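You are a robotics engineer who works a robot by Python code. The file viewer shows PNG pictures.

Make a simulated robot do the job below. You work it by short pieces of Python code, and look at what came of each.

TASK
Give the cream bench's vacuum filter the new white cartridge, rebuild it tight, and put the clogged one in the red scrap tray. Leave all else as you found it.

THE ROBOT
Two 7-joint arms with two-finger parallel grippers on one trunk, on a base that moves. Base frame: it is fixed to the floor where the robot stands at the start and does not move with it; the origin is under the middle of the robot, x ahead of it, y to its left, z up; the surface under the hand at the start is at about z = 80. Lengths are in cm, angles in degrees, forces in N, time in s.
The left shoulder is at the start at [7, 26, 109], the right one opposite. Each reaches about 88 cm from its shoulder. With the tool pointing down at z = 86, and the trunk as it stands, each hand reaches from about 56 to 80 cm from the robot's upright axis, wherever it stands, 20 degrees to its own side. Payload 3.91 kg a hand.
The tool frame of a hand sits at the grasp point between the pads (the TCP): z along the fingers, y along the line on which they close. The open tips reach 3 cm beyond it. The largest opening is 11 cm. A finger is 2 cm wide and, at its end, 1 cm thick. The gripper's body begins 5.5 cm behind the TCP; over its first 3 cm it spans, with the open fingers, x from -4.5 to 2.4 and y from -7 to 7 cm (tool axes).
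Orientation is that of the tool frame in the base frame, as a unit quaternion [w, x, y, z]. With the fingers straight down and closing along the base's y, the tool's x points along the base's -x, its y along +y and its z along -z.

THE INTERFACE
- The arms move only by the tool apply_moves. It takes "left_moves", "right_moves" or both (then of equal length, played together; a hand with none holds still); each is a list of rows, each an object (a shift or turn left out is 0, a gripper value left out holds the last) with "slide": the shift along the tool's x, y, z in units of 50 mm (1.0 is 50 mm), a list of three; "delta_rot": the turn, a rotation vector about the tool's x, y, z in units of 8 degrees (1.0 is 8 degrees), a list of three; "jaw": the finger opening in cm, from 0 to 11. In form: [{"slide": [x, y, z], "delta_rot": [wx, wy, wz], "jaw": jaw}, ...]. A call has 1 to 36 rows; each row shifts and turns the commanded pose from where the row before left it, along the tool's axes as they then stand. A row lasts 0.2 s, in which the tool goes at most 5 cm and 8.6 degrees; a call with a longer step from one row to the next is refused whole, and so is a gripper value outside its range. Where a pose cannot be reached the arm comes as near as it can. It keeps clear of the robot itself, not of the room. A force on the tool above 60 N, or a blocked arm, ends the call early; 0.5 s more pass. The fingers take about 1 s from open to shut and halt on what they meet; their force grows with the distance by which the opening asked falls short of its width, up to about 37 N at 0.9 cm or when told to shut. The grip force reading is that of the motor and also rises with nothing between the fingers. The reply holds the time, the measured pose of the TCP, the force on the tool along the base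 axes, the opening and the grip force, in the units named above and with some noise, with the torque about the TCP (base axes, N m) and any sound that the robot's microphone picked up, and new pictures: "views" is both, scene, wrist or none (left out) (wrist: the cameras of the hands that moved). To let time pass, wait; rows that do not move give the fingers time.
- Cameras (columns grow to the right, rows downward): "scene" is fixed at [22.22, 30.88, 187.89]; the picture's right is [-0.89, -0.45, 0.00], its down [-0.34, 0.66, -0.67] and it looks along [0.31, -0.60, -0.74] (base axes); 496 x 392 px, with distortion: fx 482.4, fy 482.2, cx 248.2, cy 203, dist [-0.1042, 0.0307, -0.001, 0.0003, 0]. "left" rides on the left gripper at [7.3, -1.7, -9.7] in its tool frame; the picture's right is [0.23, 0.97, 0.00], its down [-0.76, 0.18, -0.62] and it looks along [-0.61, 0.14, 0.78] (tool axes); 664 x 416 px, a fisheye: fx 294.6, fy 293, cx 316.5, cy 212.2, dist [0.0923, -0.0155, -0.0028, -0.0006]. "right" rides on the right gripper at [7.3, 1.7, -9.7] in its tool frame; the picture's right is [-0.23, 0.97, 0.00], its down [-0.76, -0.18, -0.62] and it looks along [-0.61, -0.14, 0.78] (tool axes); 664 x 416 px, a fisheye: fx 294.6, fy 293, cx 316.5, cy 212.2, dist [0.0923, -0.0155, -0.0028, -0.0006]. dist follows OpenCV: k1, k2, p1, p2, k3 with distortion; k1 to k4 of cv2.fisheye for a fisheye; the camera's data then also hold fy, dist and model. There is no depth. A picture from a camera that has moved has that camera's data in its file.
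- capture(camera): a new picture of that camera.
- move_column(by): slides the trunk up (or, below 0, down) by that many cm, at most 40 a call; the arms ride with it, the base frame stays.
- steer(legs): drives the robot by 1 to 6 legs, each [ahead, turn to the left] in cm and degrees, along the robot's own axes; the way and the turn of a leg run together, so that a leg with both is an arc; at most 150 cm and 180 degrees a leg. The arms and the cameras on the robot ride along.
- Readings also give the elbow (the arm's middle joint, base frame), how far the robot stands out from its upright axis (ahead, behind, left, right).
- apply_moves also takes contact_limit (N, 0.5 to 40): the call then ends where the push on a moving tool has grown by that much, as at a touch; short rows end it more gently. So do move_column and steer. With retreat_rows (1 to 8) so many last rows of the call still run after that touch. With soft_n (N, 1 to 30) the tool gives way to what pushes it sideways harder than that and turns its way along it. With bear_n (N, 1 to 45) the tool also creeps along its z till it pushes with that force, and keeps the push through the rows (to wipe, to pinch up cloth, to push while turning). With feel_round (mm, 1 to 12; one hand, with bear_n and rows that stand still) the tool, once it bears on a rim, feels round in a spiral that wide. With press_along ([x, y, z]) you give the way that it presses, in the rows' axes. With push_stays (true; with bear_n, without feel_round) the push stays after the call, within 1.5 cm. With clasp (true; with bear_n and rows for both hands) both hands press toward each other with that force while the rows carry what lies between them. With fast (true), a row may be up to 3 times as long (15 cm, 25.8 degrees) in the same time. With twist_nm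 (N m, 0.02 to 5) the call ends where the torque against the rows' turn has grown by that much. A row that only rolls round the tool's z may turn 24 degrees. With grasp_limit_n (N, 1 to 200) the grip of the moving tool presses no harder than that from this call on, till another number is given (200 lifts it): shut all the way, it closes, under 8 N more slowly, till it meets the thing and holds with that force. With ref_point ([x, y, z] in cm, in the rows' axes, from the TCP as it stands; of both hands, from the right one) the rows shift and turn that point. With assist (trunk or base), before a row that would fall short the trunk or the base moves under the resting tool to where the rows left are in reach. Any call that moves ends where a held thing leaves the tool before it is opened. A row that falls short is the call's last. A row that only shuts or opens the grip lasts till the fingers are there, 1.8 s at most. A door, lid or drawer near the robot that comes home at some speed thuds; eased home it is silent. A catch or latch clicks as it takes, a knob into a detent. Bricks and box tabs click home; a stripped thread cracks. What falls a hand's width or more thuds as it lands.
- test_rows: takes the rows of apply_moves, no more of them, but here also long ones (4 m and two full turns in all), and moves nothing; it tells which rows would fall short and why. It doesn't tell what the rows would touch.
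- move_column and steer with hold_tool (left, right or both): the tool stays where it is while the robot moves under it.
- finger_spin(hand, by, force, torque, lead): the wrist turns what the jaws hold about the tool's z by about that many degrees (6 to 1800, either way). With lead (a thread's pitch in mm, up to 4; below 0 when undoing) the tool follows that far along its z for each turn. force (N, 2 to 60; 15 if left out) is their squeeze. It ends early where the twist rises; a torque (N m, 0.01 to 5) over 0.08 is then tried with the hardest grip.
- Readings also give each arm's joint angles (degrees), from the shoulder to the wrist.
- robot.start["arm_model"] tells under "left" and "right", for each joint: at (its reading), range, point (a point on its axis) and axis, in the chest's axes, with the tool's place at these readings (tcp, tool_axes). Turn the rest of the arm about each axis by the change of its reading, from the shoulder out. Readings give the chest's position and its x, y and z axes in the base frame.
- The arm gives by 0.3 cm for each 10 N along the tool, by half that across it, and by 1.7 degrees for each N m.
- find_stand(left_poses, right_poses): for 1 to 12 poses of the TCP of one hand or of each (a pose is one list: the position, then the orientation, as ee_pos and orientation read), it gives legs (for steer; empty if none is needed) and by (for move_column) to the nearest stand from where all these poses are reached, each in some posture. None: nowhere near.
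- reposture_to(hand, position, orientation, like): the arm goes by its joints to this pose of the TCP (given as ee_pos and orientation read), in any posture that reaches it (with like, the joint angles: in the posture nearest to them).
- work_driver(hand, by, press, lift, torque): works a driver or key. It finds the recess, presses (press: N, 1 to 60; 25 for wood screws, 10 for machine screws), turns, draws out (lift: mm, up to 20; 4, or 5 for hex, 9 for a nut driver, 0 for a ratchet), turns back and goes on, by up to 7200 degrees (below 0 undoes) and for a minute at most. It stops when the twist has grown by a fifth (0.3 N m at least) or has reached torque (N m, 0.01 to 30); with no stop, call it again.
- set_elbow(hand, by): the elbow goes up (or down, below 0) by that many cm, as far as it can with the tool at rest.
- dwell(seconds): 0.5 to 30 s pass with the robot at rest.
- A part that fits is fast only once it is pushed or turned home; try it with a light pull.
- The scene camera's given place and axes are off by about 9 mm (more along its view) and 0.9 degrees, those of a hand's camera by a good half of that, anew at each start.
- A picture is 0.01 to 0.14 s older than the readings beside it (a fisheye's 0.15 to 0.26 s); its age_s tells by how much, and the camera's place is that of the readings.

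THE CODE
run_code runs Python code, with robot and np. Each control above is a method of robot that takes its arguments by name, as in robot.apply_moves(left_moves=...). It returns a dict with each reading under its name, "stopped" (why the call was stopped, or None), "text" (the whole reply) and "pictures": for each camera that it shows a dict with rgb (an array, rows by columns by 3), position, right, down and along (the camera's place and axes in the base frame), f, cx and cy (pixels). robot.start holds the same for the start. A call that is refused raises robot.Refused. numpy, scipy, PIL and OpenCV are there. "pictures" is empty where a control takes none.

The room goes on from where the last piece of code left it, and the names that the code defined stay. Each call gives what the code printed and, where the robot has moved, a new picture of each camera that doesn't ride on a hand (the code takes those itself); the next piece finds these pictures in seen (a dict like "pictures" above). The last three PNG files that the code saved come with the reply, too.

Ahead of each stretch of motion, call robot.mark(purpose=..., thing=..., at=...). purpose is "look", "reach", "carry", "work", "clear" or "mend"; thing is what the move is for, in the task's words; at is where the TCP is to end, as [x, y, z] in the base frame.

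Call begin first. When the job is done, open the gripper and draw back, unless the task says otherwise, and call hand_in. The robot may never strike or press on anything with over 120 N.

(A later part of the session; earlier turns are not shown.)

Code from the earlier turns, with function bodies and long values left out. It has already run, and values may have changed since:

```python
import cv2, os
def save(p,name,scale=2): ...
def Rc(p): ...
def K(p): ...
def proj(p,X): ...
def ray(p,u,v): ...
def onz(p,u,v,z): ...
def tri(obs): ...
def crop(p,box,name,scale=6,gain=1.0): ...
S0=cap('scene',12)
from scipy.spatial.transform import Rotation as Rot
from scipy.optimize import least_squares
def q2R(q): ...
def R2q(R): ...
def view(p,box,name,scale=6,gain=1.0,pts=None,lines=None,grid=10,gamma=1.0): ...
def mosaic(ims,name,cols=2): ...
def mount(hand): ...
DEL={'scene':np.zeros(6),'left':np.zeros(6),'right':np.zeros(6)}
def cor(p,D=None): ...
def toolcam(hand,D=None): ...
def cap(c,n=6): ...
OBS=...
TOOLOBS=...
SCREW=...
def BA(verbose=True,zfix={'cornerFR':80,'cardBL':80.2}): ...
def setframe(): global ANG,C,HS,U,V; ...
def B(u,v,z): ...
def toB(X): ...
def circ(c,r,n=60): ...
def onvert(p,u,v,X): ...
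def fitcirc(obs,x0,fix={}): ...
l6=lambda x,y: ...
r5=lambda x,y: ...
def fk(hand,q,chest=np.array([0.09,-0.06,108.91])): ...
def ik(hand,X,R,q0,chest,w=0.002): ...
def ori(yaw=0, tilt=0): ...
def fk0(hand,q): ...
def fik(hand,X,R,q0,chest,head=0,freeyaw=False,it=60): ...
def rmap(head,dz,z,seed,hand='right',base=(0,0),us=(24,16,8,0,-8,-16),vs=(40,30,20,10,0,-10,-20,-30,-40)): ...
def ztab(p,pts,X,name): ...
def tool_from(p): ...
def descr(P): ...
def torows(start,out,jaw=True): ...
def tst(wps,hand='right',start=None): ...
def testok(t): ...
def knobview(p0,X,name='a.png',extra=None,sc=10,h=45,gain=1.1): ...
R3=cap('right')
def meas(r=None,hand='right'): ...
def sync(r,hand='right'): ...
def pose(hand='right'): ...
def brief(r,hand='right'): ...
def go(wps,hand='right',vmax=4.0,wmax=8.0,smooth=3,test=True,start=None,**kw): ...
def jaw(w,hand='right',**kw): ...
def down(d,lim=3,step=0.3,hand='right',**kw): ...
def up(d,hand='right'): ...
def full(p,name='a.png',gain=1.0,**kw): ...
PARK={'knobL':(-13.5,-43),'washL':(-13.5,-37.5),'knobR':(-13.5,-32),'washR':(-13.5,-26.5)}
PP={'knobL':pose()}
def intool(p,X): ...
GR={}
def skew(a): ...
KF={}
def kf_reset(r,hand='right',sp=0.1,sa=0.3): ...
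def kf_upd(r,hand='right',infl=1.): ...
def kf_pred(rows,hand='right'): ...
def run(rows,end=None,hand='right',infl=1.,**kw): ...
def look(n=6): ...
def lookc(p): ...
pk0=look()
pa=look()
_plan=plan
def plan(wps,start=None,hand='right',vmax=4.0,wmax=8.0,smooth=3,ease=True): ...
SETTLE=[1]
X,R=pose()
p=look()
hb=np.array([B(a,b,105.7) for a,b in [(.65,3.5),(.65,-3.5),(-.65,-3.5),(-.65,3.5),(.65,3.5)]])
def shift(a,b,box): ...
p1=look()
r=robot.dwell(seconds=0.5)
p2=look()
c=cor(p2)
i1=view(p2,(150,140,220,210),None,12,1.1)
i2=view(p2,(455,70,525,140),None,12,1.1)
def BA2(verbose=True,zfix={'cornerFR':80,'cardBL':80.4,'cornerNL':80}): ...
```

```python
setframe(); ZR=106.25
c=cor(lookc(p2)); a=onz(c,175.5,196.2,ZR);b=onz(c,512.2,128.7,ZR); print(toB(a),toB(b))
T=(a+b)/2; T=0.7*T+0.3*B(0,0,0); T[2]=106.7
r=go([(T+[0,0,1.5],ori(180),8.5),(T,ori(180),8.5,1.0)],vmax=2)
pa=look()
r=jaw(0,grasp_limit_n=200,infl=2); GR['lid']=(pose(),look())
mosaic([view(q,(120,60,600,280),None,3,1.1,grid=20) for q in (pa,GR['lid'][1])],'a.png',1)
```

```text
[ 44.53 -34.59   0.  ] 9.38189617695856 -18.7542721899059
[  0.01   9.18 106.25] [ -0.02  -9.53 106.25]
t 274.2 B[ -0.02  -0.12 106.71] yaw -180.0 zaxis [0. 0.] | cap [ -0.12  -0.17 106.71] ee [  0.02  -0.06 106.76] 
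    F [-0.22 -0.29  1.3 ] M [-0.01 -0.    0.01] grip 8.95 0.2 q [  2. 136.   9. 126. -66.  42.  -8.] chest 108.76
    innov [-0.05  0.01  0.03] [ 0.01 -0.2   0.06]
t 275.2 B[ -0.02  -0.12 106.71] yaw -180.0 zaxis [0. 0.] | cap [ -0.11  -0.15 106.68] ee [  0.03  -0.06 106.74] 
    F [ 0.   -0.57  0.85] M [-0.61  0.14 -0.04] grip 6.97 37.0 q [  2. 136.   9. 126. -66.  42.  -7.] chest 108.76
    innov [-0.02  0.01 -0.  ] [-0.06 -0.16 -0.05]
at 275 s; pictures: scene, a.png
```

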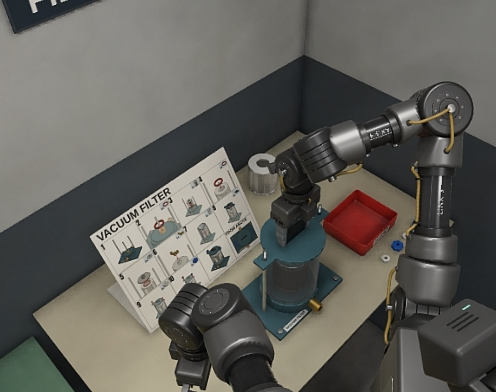

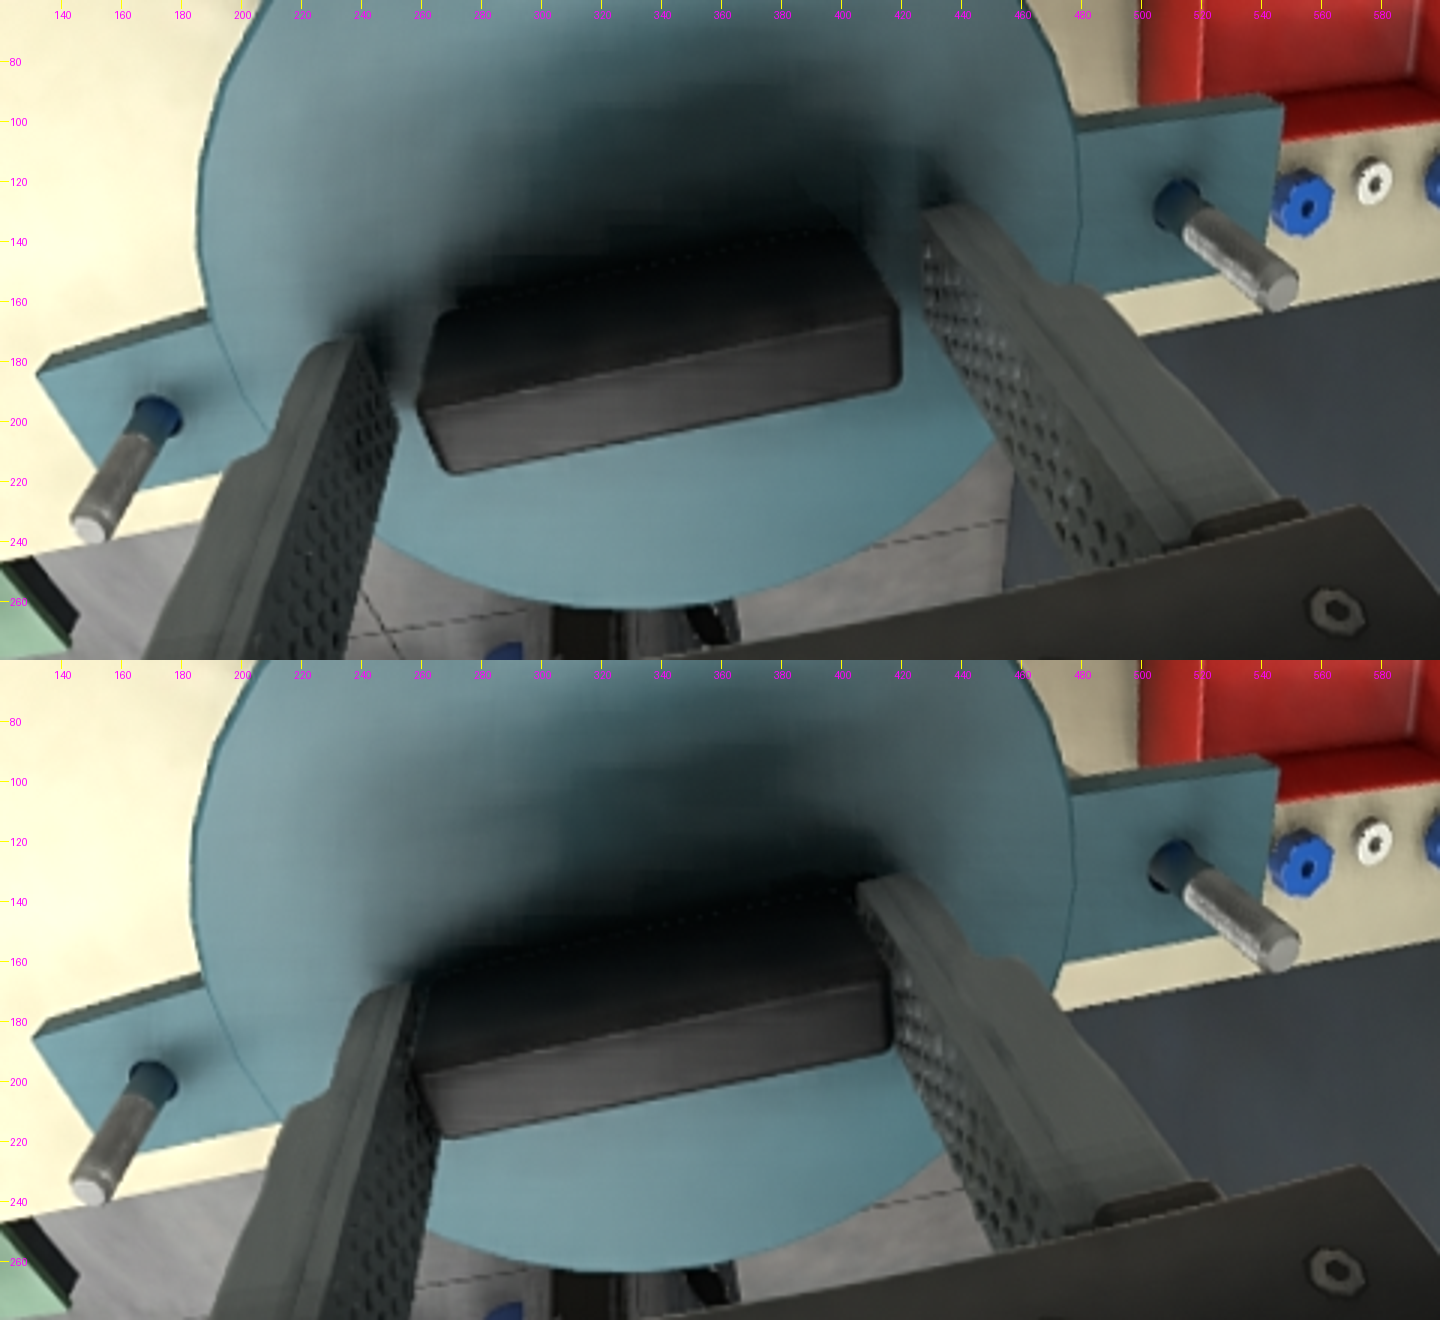

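```python
PARK['lid']=(17.3,-23)
robot.mark(purpose='carry',thing='lid of the vacuum filter',at=B(*PARK['lid'],85).tolist())
X,R=pose()
r=go([(up(6),R,None,1.0)],contact_limit=25)
pl=look(); full(pl); LIDUP=(pose(),pl)
S2=cap('scene'); view(S2,(230,170,350,340),'b.png',6,1.3)
```

```text
t 278.6 B[  0.02  -0.11 112.72] yaw -180.0 zaxis [0. 0.] | cap [  0.06  -0.04 112.73] ee [  0.21  -0.08 112.78] 
    F [-0.25 -0.51 -6.6 ] M [-0.01  0.01 -0.01] grip 6.97 37.5 q [  5. 143.   9. 118. -69.  51. -15.] chest 108.82
    innov [0.16 0.06 0.04] [0.08 0.02 0.17]
at 279 s; pictures: scene, a.png, b.png
```

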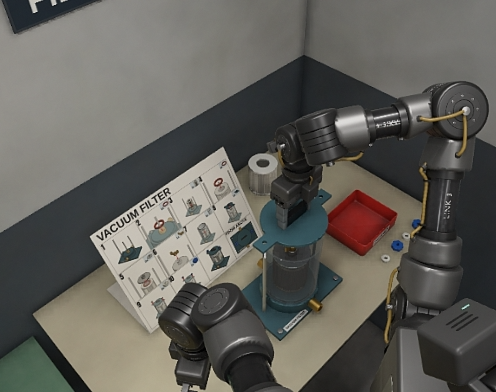

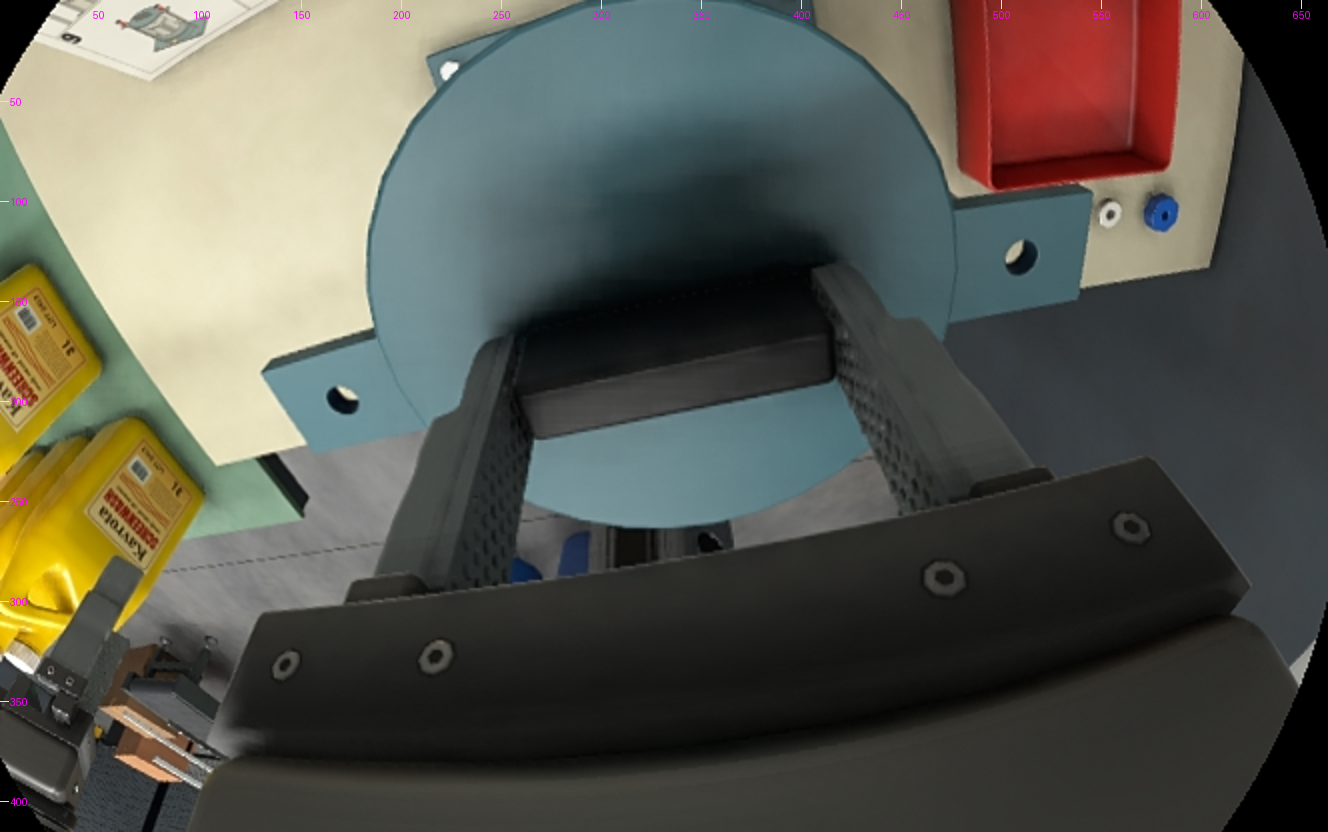

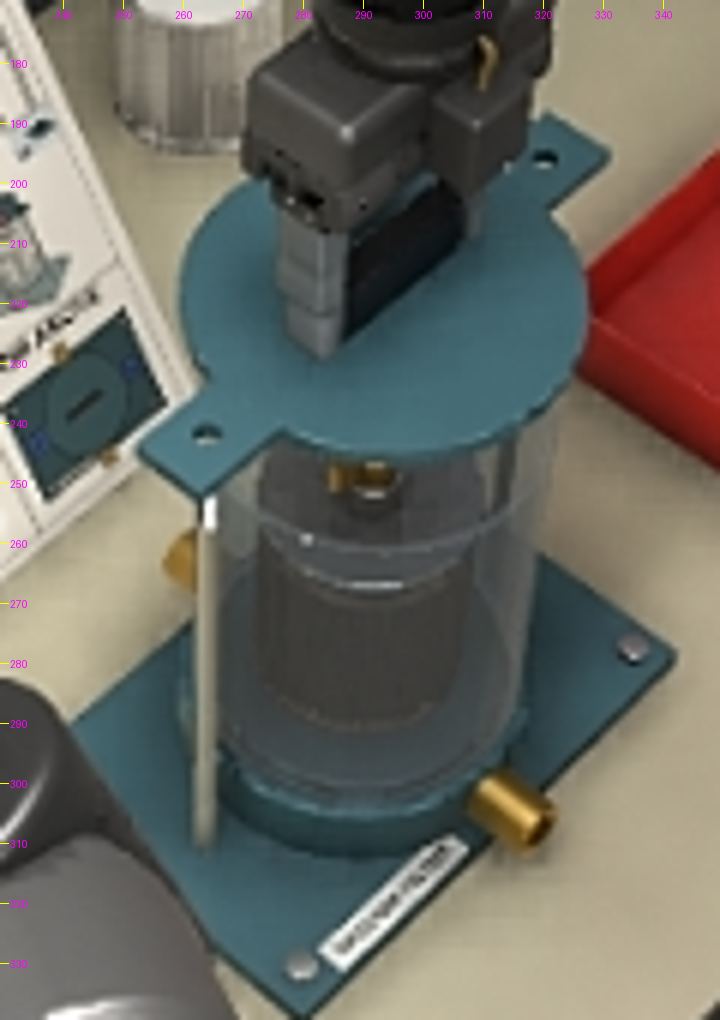

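```python
r=go([(B(4,-5,113),ori(180)),(B(13,-19,111),ori(180)),(B(17.3,-23,98),ori(180)),(B(17.3,-23,89),ori(180)),(B(17.3,-23,86.3),ori(180),None,1.5)],vmax=3.5)
pl2=look(); full(pl2)
r=down(2.8,5,0.3)
PP['lid']=pose(); pl3=look()
S2=cap('scene'); view(S2,(220,120,370,340),'b.png',5,1.3)
```

```text
t 283.3 B[ 17.34 -22.96  86.33] yaw -179.9 zaxis [0. 0.] | cap [ 17.4  -22.85  86.37] ee [ 17.4  -22.97  86.42] 
    F [ 0.16 -0.47 -6.7 ] M [-0.01  0.02  0.03] grip 6.97 36.7 q [-23. 116. -16.  78. -53.  32. -55.] chest 108.82
    innov [0.1  0.09 0.1 ] [0.07 0.02 0.17]
t 285.2 B[ 17.35 -22.94  84.89] yaw -179.9 zaxis [0. 0.] | cap [ 17.31 -22.87  84.88] ee [ 17.41 -22.93  84.9 ] 
    F [ 0.01 -0.95 -5.9 ] M [ 0.    0.   -0.03] grip 6.97 37.4 q [-25. 115. -15.  78. -52.  30. -54.] chest 108.82
   >> stopped in row 7 (right hand): the force on the tool changed by as much as was asked; the commanded pose now lies on the row's line, as far along as the tool got ["stopped in row 7 (right hand): the force on the tool changed by as much as was asked; the commanded pose now lies on the row's line, as far along as the tool got"]
    innov [0.02 0.06 0.52] [0.08 0.05 0.04]
at 285 s; pictures: scene, a.png, b.png
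```

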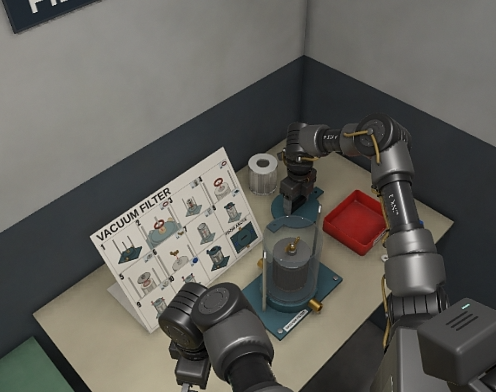

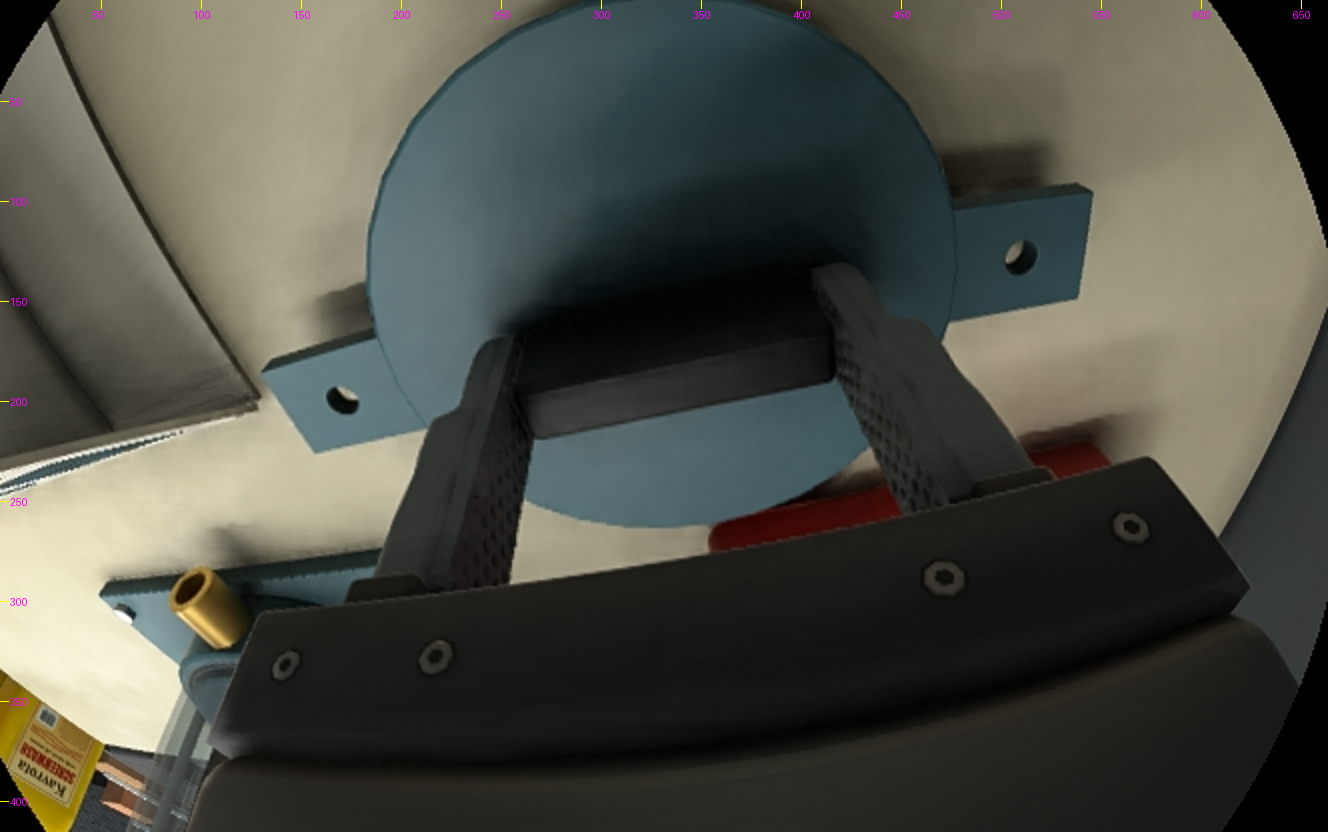

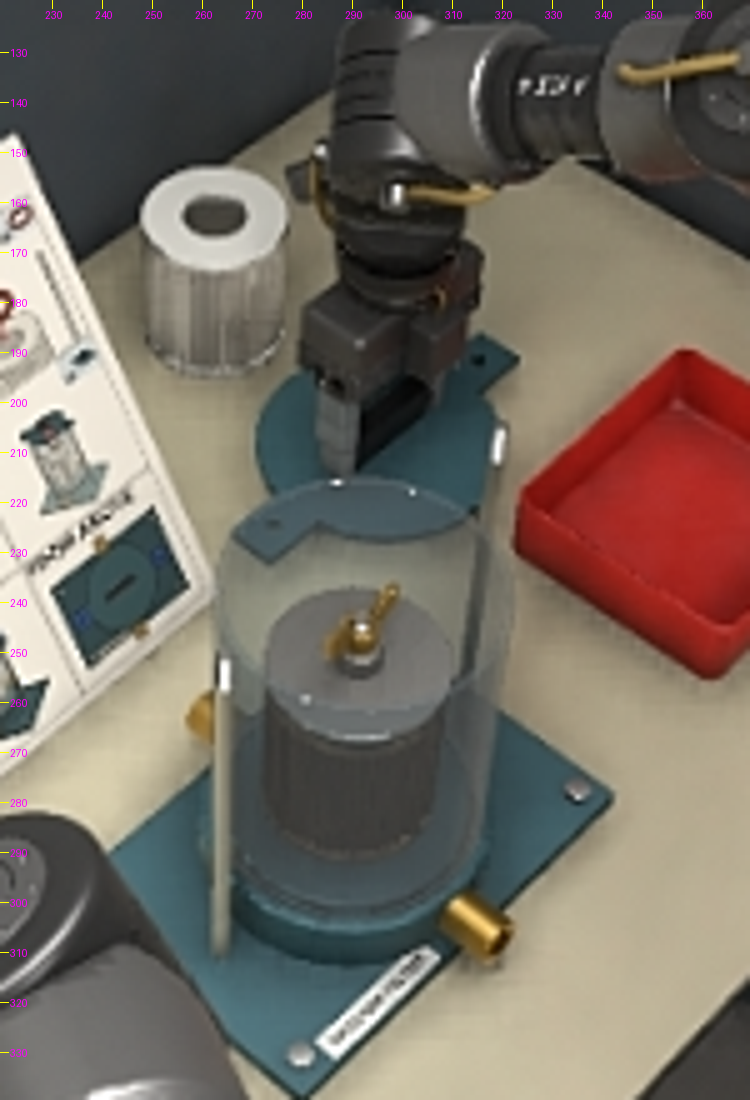

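```python
robot.mark(purpose='clear',thing='lid of the vacuum filter',at=up(7).tolist())
r=jaw(8.4); pl4=look()
mosaic([view(q,(120,60,600,280),None,3,1.1,grid=20) for q in (pl3,pl4)],'b.png',1)
def column(by):
    r=robot.move_column(by=by); KF['right'][0]=KF['right'][0]+[0,0,by]; KF['right'][2][2,2]+=.3**2; kf_upd(r); brief(r); return r
r=column(7)
t=tst([(B(14,-16,106),ori(140)),(B(6.9,0,108),ori(90)),(B(6.9,0,101.5),ori(90)),(B(6.9,0,119.5),ori(90)),(B(19,-3,119.5),ori(100)),(B(19,-20,117),ori(150)),(B(15,-38.2,110),ori(200)),(B(15,-38.2,96.5),ori(200))])
```

```text
t 286.4 B[ 17.34 -22.91  84.9 ] yaw -179.9 zaxis [0. 0.] | cap [ 17.29 -22.83  84.87] ee [ 17.35 -22.86  84.94] 
    F [-0.18  0.   -0.74] M [-0.03  0.01  0.01] grip 8.34 0.0 q [-26. 115. -15.  78. -52.  30. -54.] chest 108.82
    innov [-0.03  0.09  0.01] [ 0.06  0.05 -0.01]
t 287.9 B[ 17.33 -22.91  91.78] yaw -179.9 zaxis [0. 0.] | cap [ 17.29 -22.97  91.77] ee [ 17.31 -22.85  91.78] 
    F [-0.98  0.09  0.  ] M [-0.    0.01  0.  ] grip 8.34 0.1 q [-25. 115. -15.  78. -52.  30. -54.] chest 115.86
{'stopped': None, 'text': 'every row is in reach', 'every row is in reach': ''}
at 288 s; pictures: scene, b.png
```

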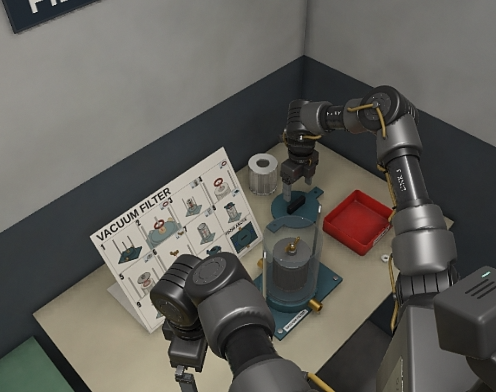

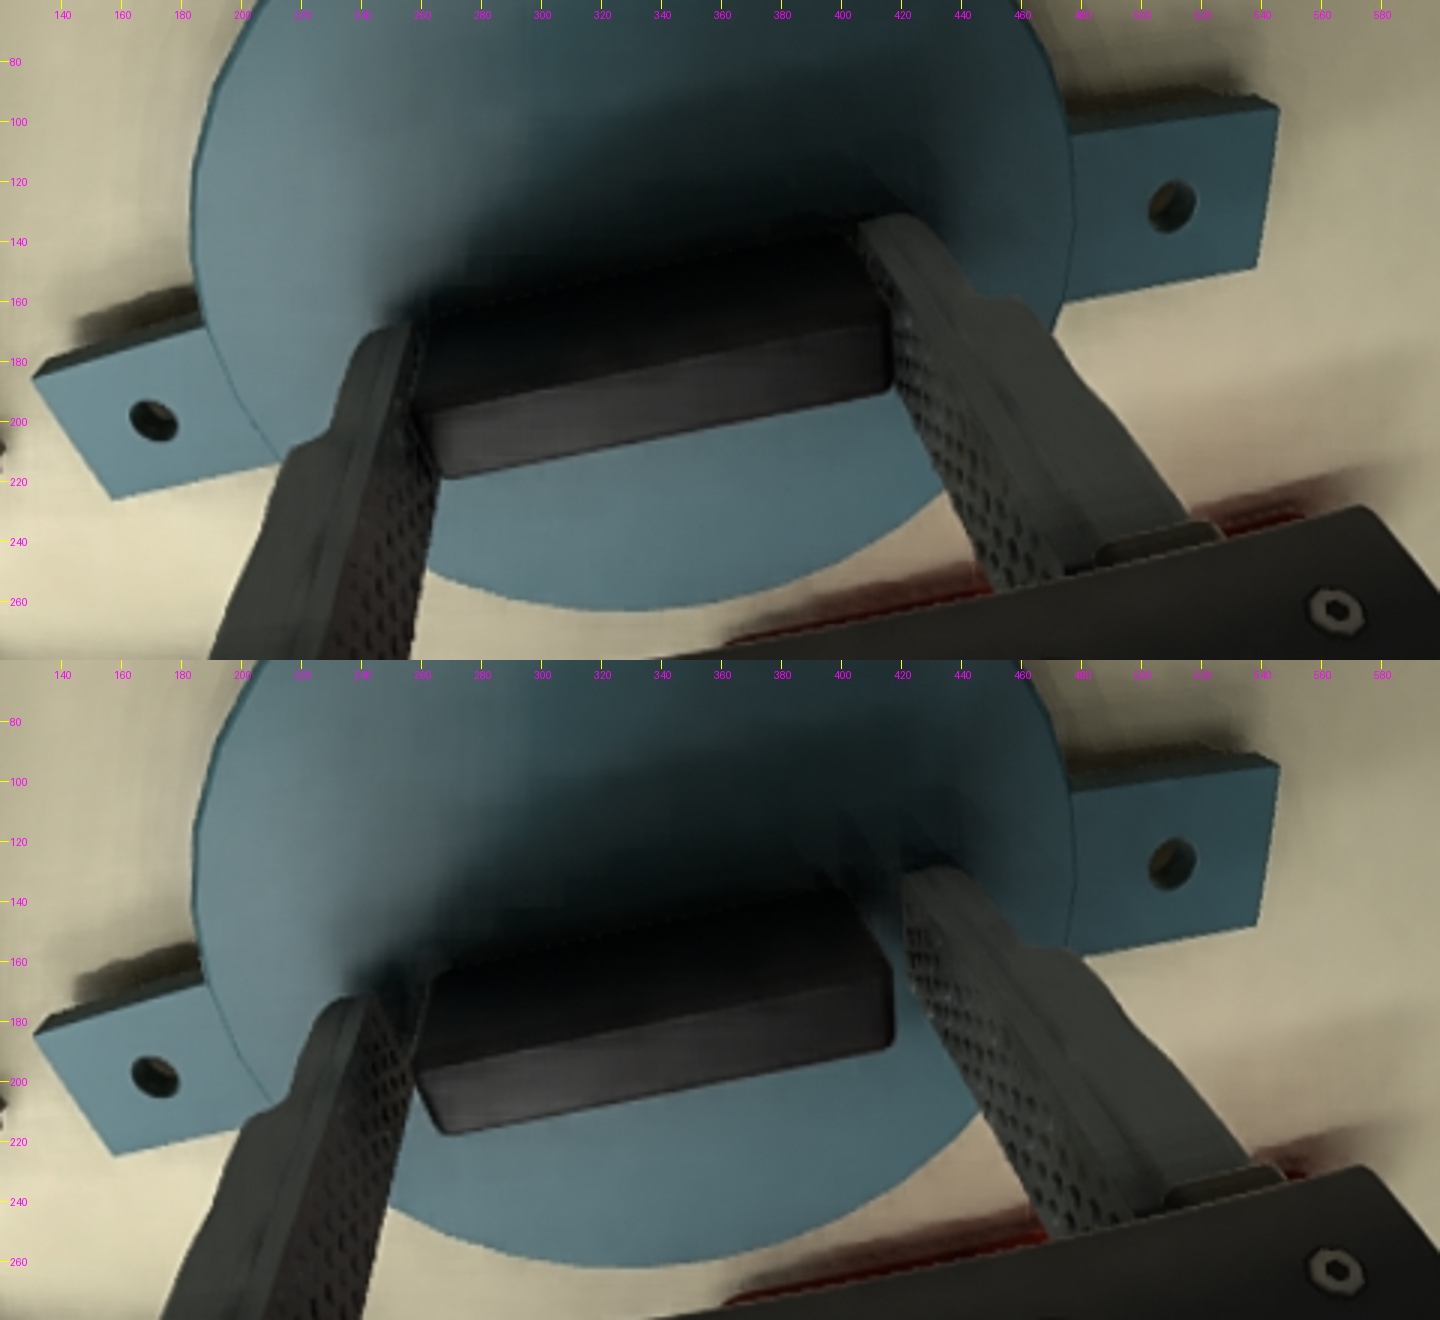

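```python
robot.mark(purpose='reach',thing='glass bowl of the vacuum filter',at=B(6.9,0,101.6).tolist())
r=go([(B(16,-19,103),ori(155),5),(B(11,-8,110),ori(115),3.2),(B(6.9,0,109.5),ori(90),2.8),(B(6.9,0,107),ori(90),None,1.5)])
p=look(); c=cor(p)
view(p,(200,0,600,300),'a.png',4,1.2,grid=20,lines=[proj(c,circ(B(0,0,z),r_)) for z,r_ in[(102.4,7.05),(102.4,6.7),(96.8,4.65),(85.3,7.95)]])
view(p,(200,0,600,300),'b.png',4,1.2,grid=20); PG0=p
```

```text
t 291.2 B[  6.89   0.07 107.02] yaw 90.0 zaxis [ 0. -0.] | cap [  6.83   0.27 107.04] ee [  6.87   0.32 107.07] 
    F [ 0.63 -0.31  0.4 ] M [-0.01 -0.03  0.02] grip 2.78 0.1 q [-14. 129.  13. 116. -67.  31.  76.] chest 115.81
    innov [-0.05  0.29  0.05] [-0.1   0.07 -0.16]
at 291 s; pictures: scene, a.png, b.png
```

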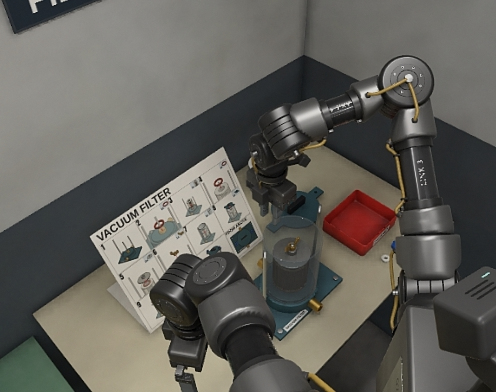

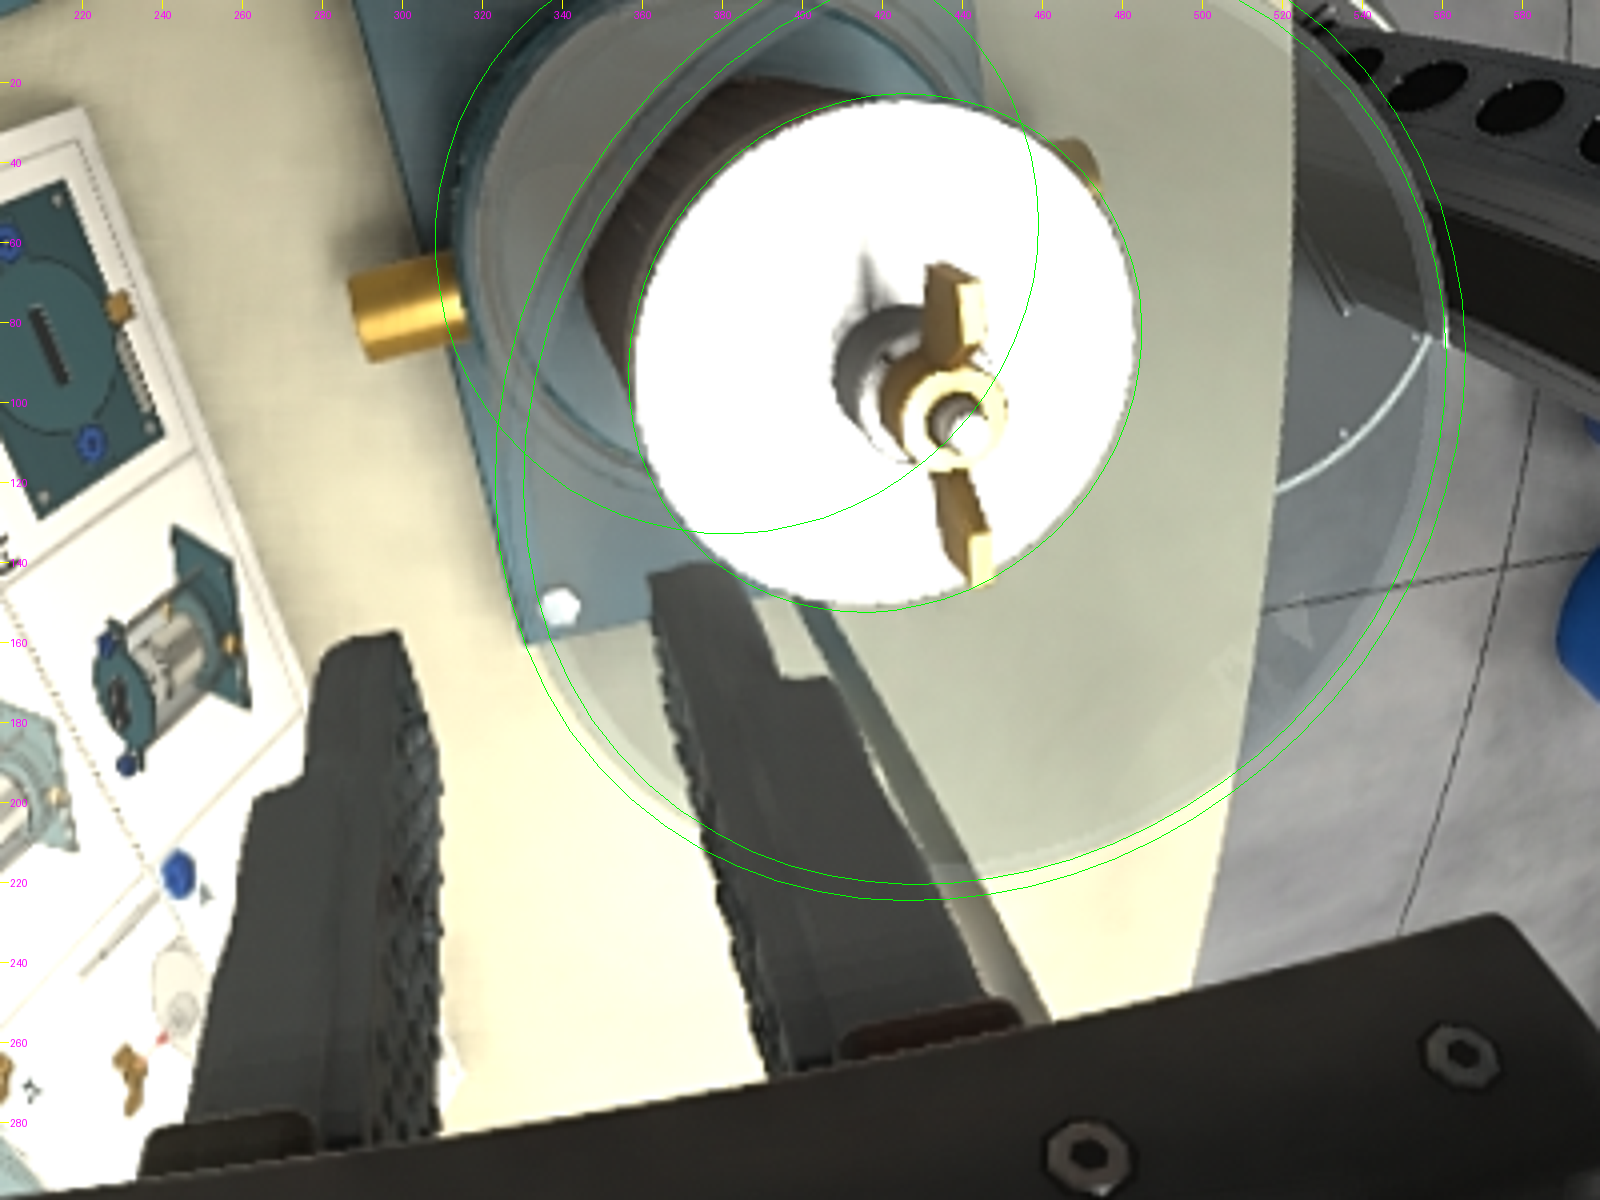

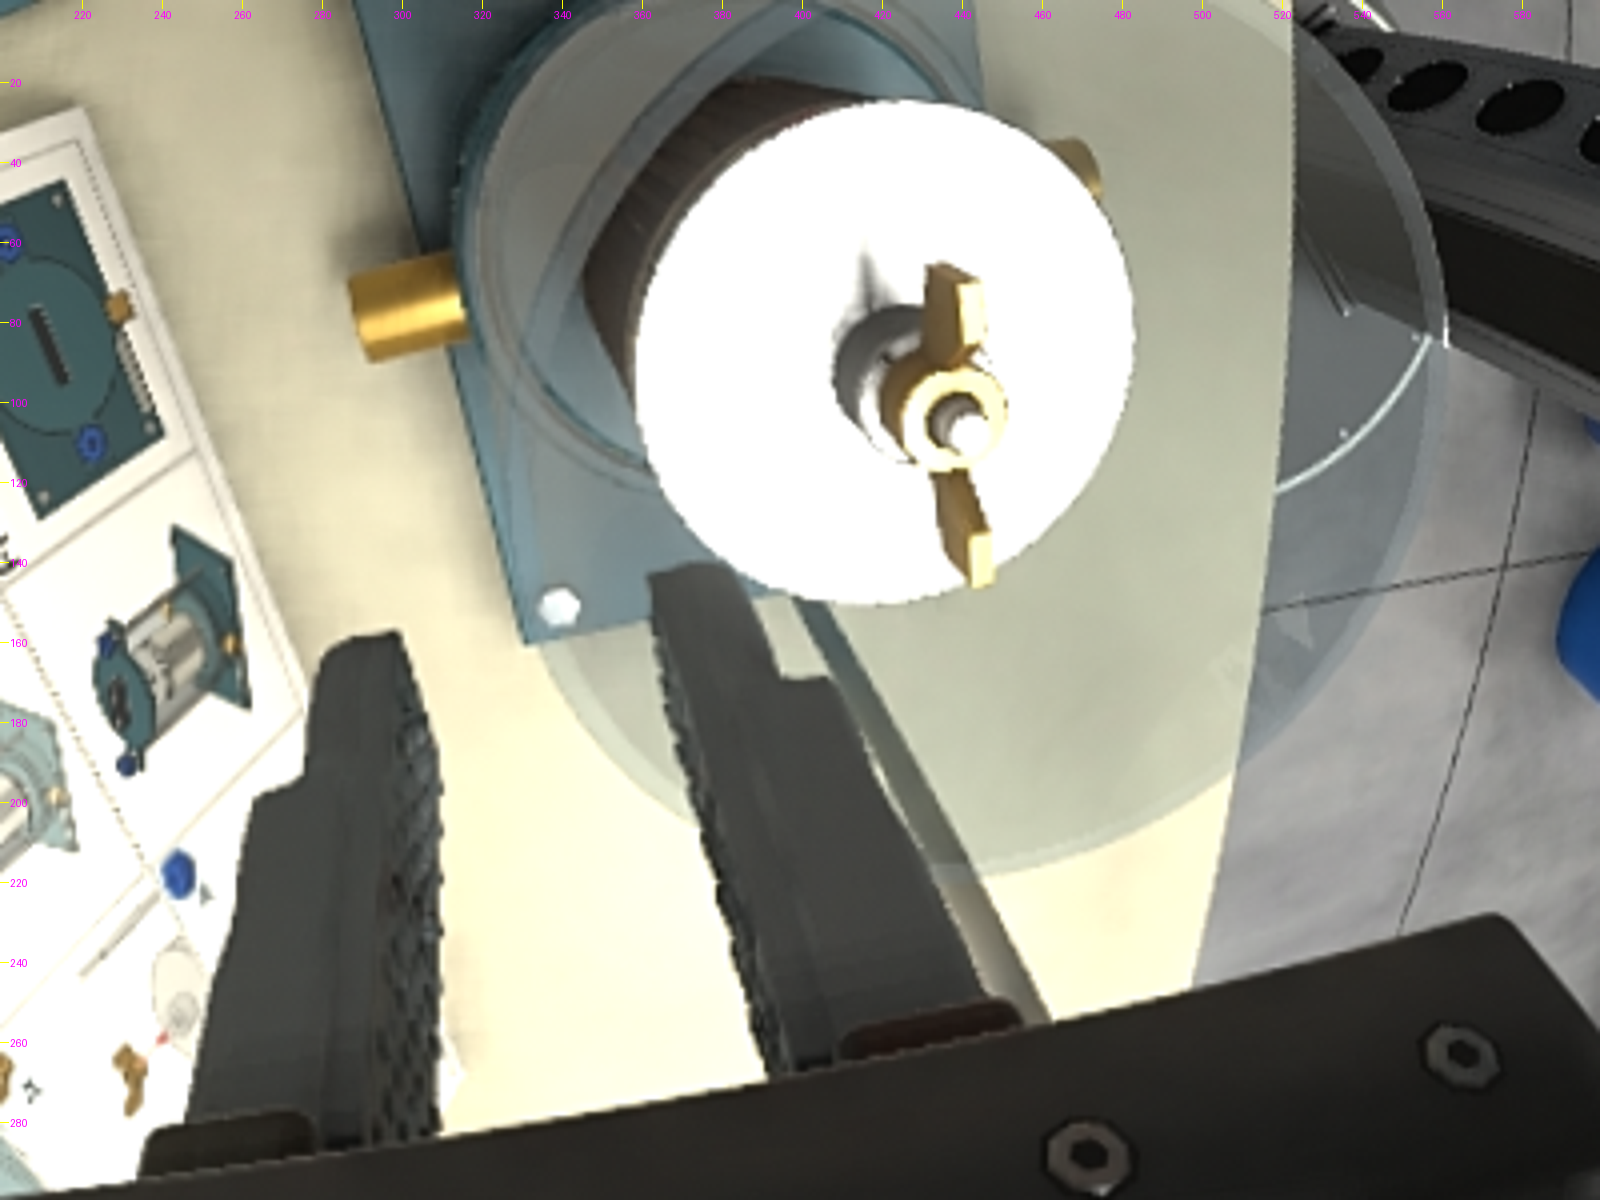

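```python
c=cor(lookc(PG0)); Sc=cor(S0)
f4=lambda x,y:(c,200+x/4-.5,y/4-.5)
x,e=fitcirc([f4(*q) for q in [(1447,340),(1425,530),(1340,675),(1235,775),(1100,848),(950,878),(690,825),(590,745),(535,650),(1380,135),(1300,40)]],[*C[:2],102.4,6.8],{2:102.4}); print(toB(x[:3]),x[3],e); GC=x
x,e=fitcirc([f4(*q) for q in [(635,380),(700,195),(900,100),(1090,180),(1135,320),(1060,520),(870,604),(700,545)]],[*C[:2],96.8,4.6],{2:96.8}); print('cap',toB(x[:3]),x[3],e)
c2=cor(PG0)
print('rod tip',onvert(c,*f4(968,432)[1:],x[:3]),'hub top',onvert(c,*f4(955,420)[1:],x[:3]),'boss base',onvert(c,*f4(900,380)[1:],x[:3]))
S3=cap('scene',10); view(S3,(270,225,315,270),'a.png',20,1.4)
view(PG0,(400,55,470,155),'b.png',10,0.9)
```

```text
[  0.17  -0.25 102.4 ] 6.779229318736116 [-0.01  0.16  0.09  0.02 -0.07 -0.18 -0.02  0.09  0.08 -0.09 -0.07  0.  ]
cap [ 0.09 -0.25 96.8 ] 4.5487340835186965 [-0.03  0.01 -0.04  0.08 -0.05  0.01 -0.04  0.06  0.  ]
rod tip [ 44.53 -34.86 100.08] hub top [ 44.52 -34.86  99.53] boss base [ 44.61 -34.82  97.15]
at 291 s; pictures: a.png, b.png
```

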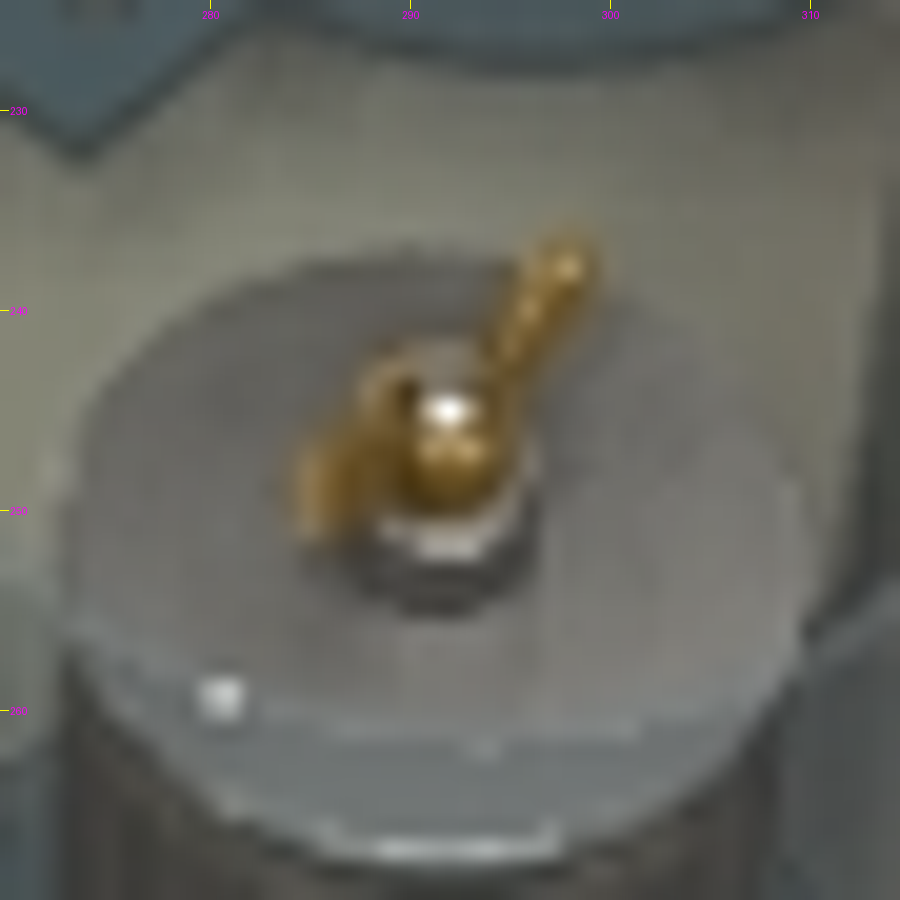

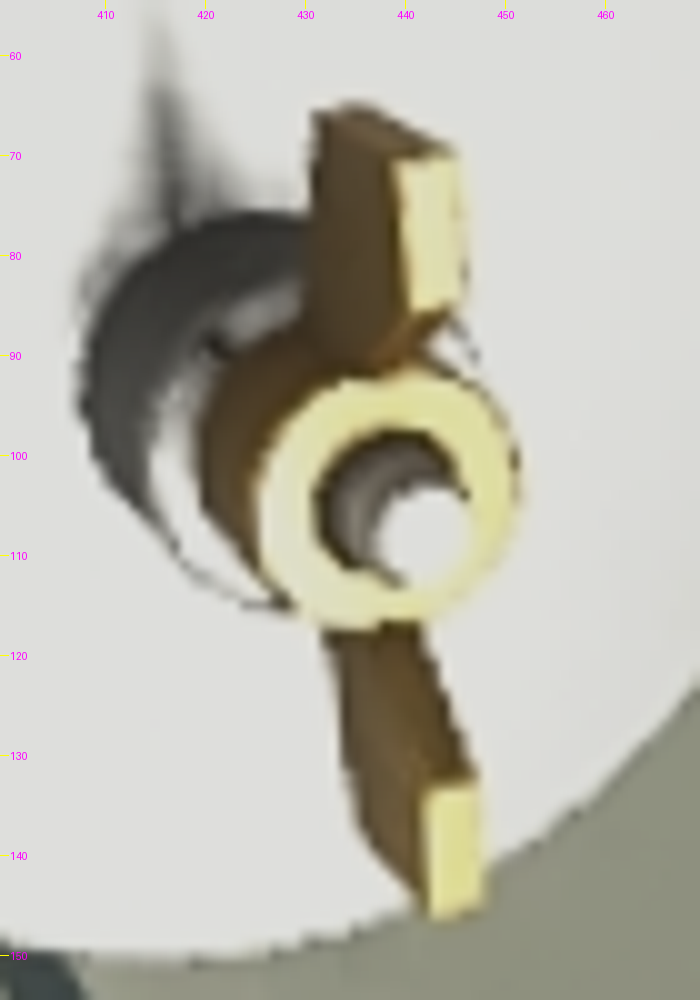

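```python
T=B(6.73,-0.22,101.7)
r=go([(T+[0,0,2.5],ori(90),2.2),(T,ori(90),2.0,1.2)],vmax=2)
pa=look()
r=jaw(0,grasp_limit_n=30,infl=2); GR['glass']=(pose(),look())
mosaic([view(q,(240,0,640,300),None,3,1.1,grid=20) for q in (pa,GR['glass'][1])],'a.png',1)
```

```text
t 293.2 B[  6.74  -0.24 101.76] yaw 90.0 zaxis [-0.  0.] | cap [  6.79  -0.36 101.76] ee [  6.75  -0.27 101.94] 
    F [ 0.54 -0.03 -0.8 ] M [-0.02  0.   -0.01] grip 1.98 0.1 q [-18. 125.  11. 119. -64.  24.  78.] chest 115.81
    innov [ 0.04 -0.09  0.15] [-0.05  0.21 -0.14]
t 294.4 B[  6.74  -0.24 101.77] yaw 90.0 zaxis [-0.  0.] | cap [  6.59  -0.28 101.95] ee [  6.72  -0.26 101.89] 
    F [-0.27  0.21  0.5 ] M [ 0.05 -0.13 -0.02] grip 0.44 37.5 q [-18. 125.  12. 119. -64.  24.  78.] chest 115.81
    innov [-0.08 -0.03  0.16] [-0.02  0.02 -0.2 ]
at 294 s; pictures: scene, a.png
```

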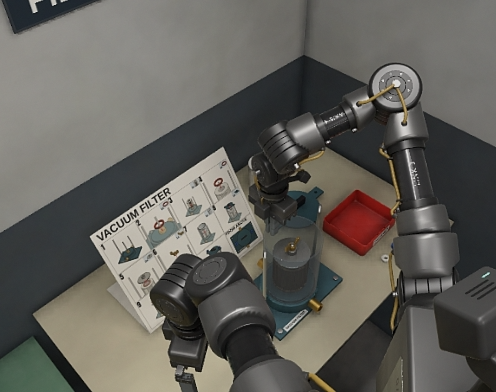

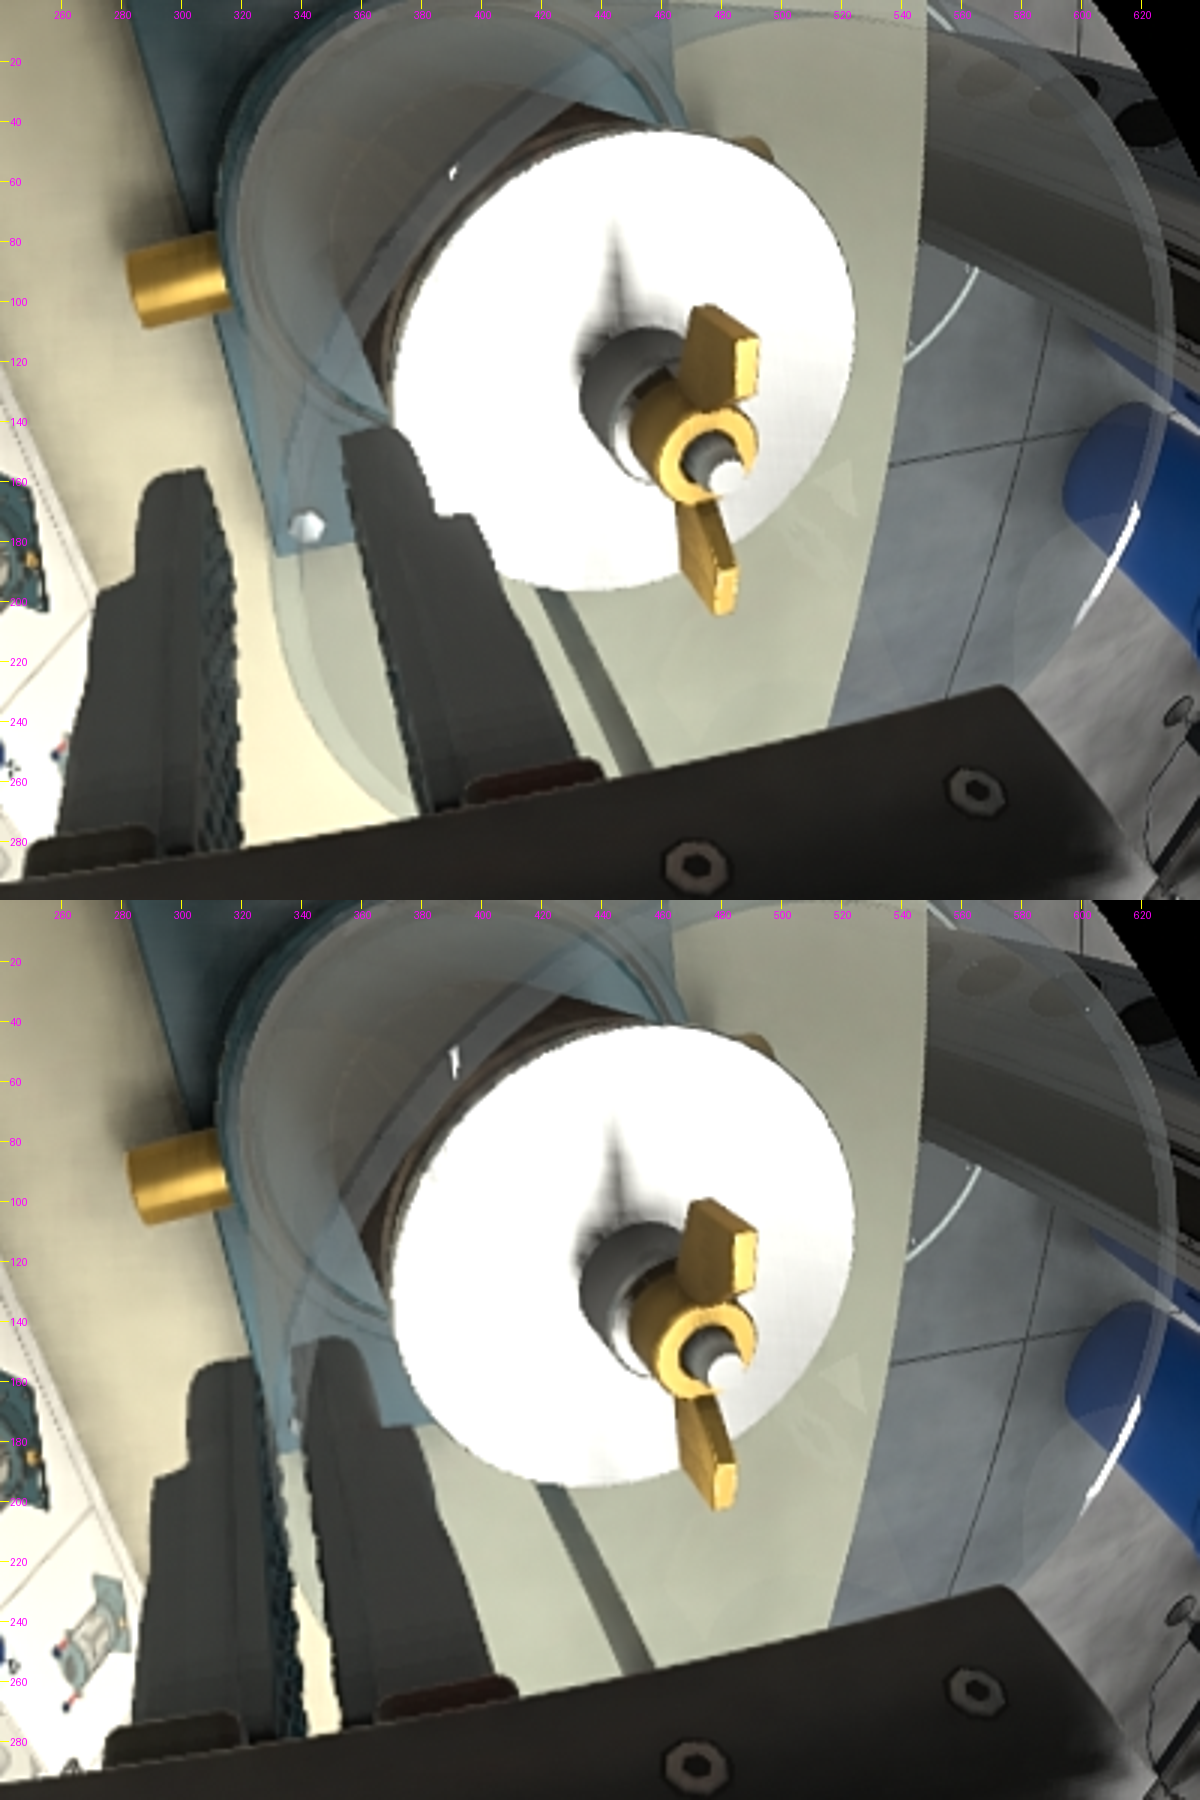

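```python
PARK['glass']=(17.3,-44.3)
robot.mark(purpose='carry',thing='glass bowl of the vacuum filter',at=B(15,-38.1,97).tolist())
X,R=pose()
r=go([(up(2.5),R,None,0.8)],contact_limit=20)
pg=look(); GLUP=(pose(),pg)
S2=cap('scene',10); 
mosaic([view(GR['glass'][1],(280,0,640,280),None,3,1.2,grid=20),view(pg,(280,0,640,280),None,3,1.2,grid=20)],'a.png',1)
mosaic([view(S3,(245,200,345,325),None,8,1.5),view(S2,(245,200,345,325),None,8,1.5)],'b.png')
```

```text
t 296.2 B[  6.74  -0.26 104.28] yaw 90.0 zaxis [-0.  0.] | cap [  6.78  -0.29 104.35] ee [  6.74  -0.33 104.27] 
    F [ 0.09  0.35 -2.9 ] M [-0.03 -0.26  0.01] grip 0.44 36.7 q [-16. 127.  12. 118. -66.  28.  78.] chest 115.81
    innov [ 0.02 -0.07  0.04] [ 0.02  0.09 -0.09]
at 296 s; pictures: scene, a.png, b.png
```

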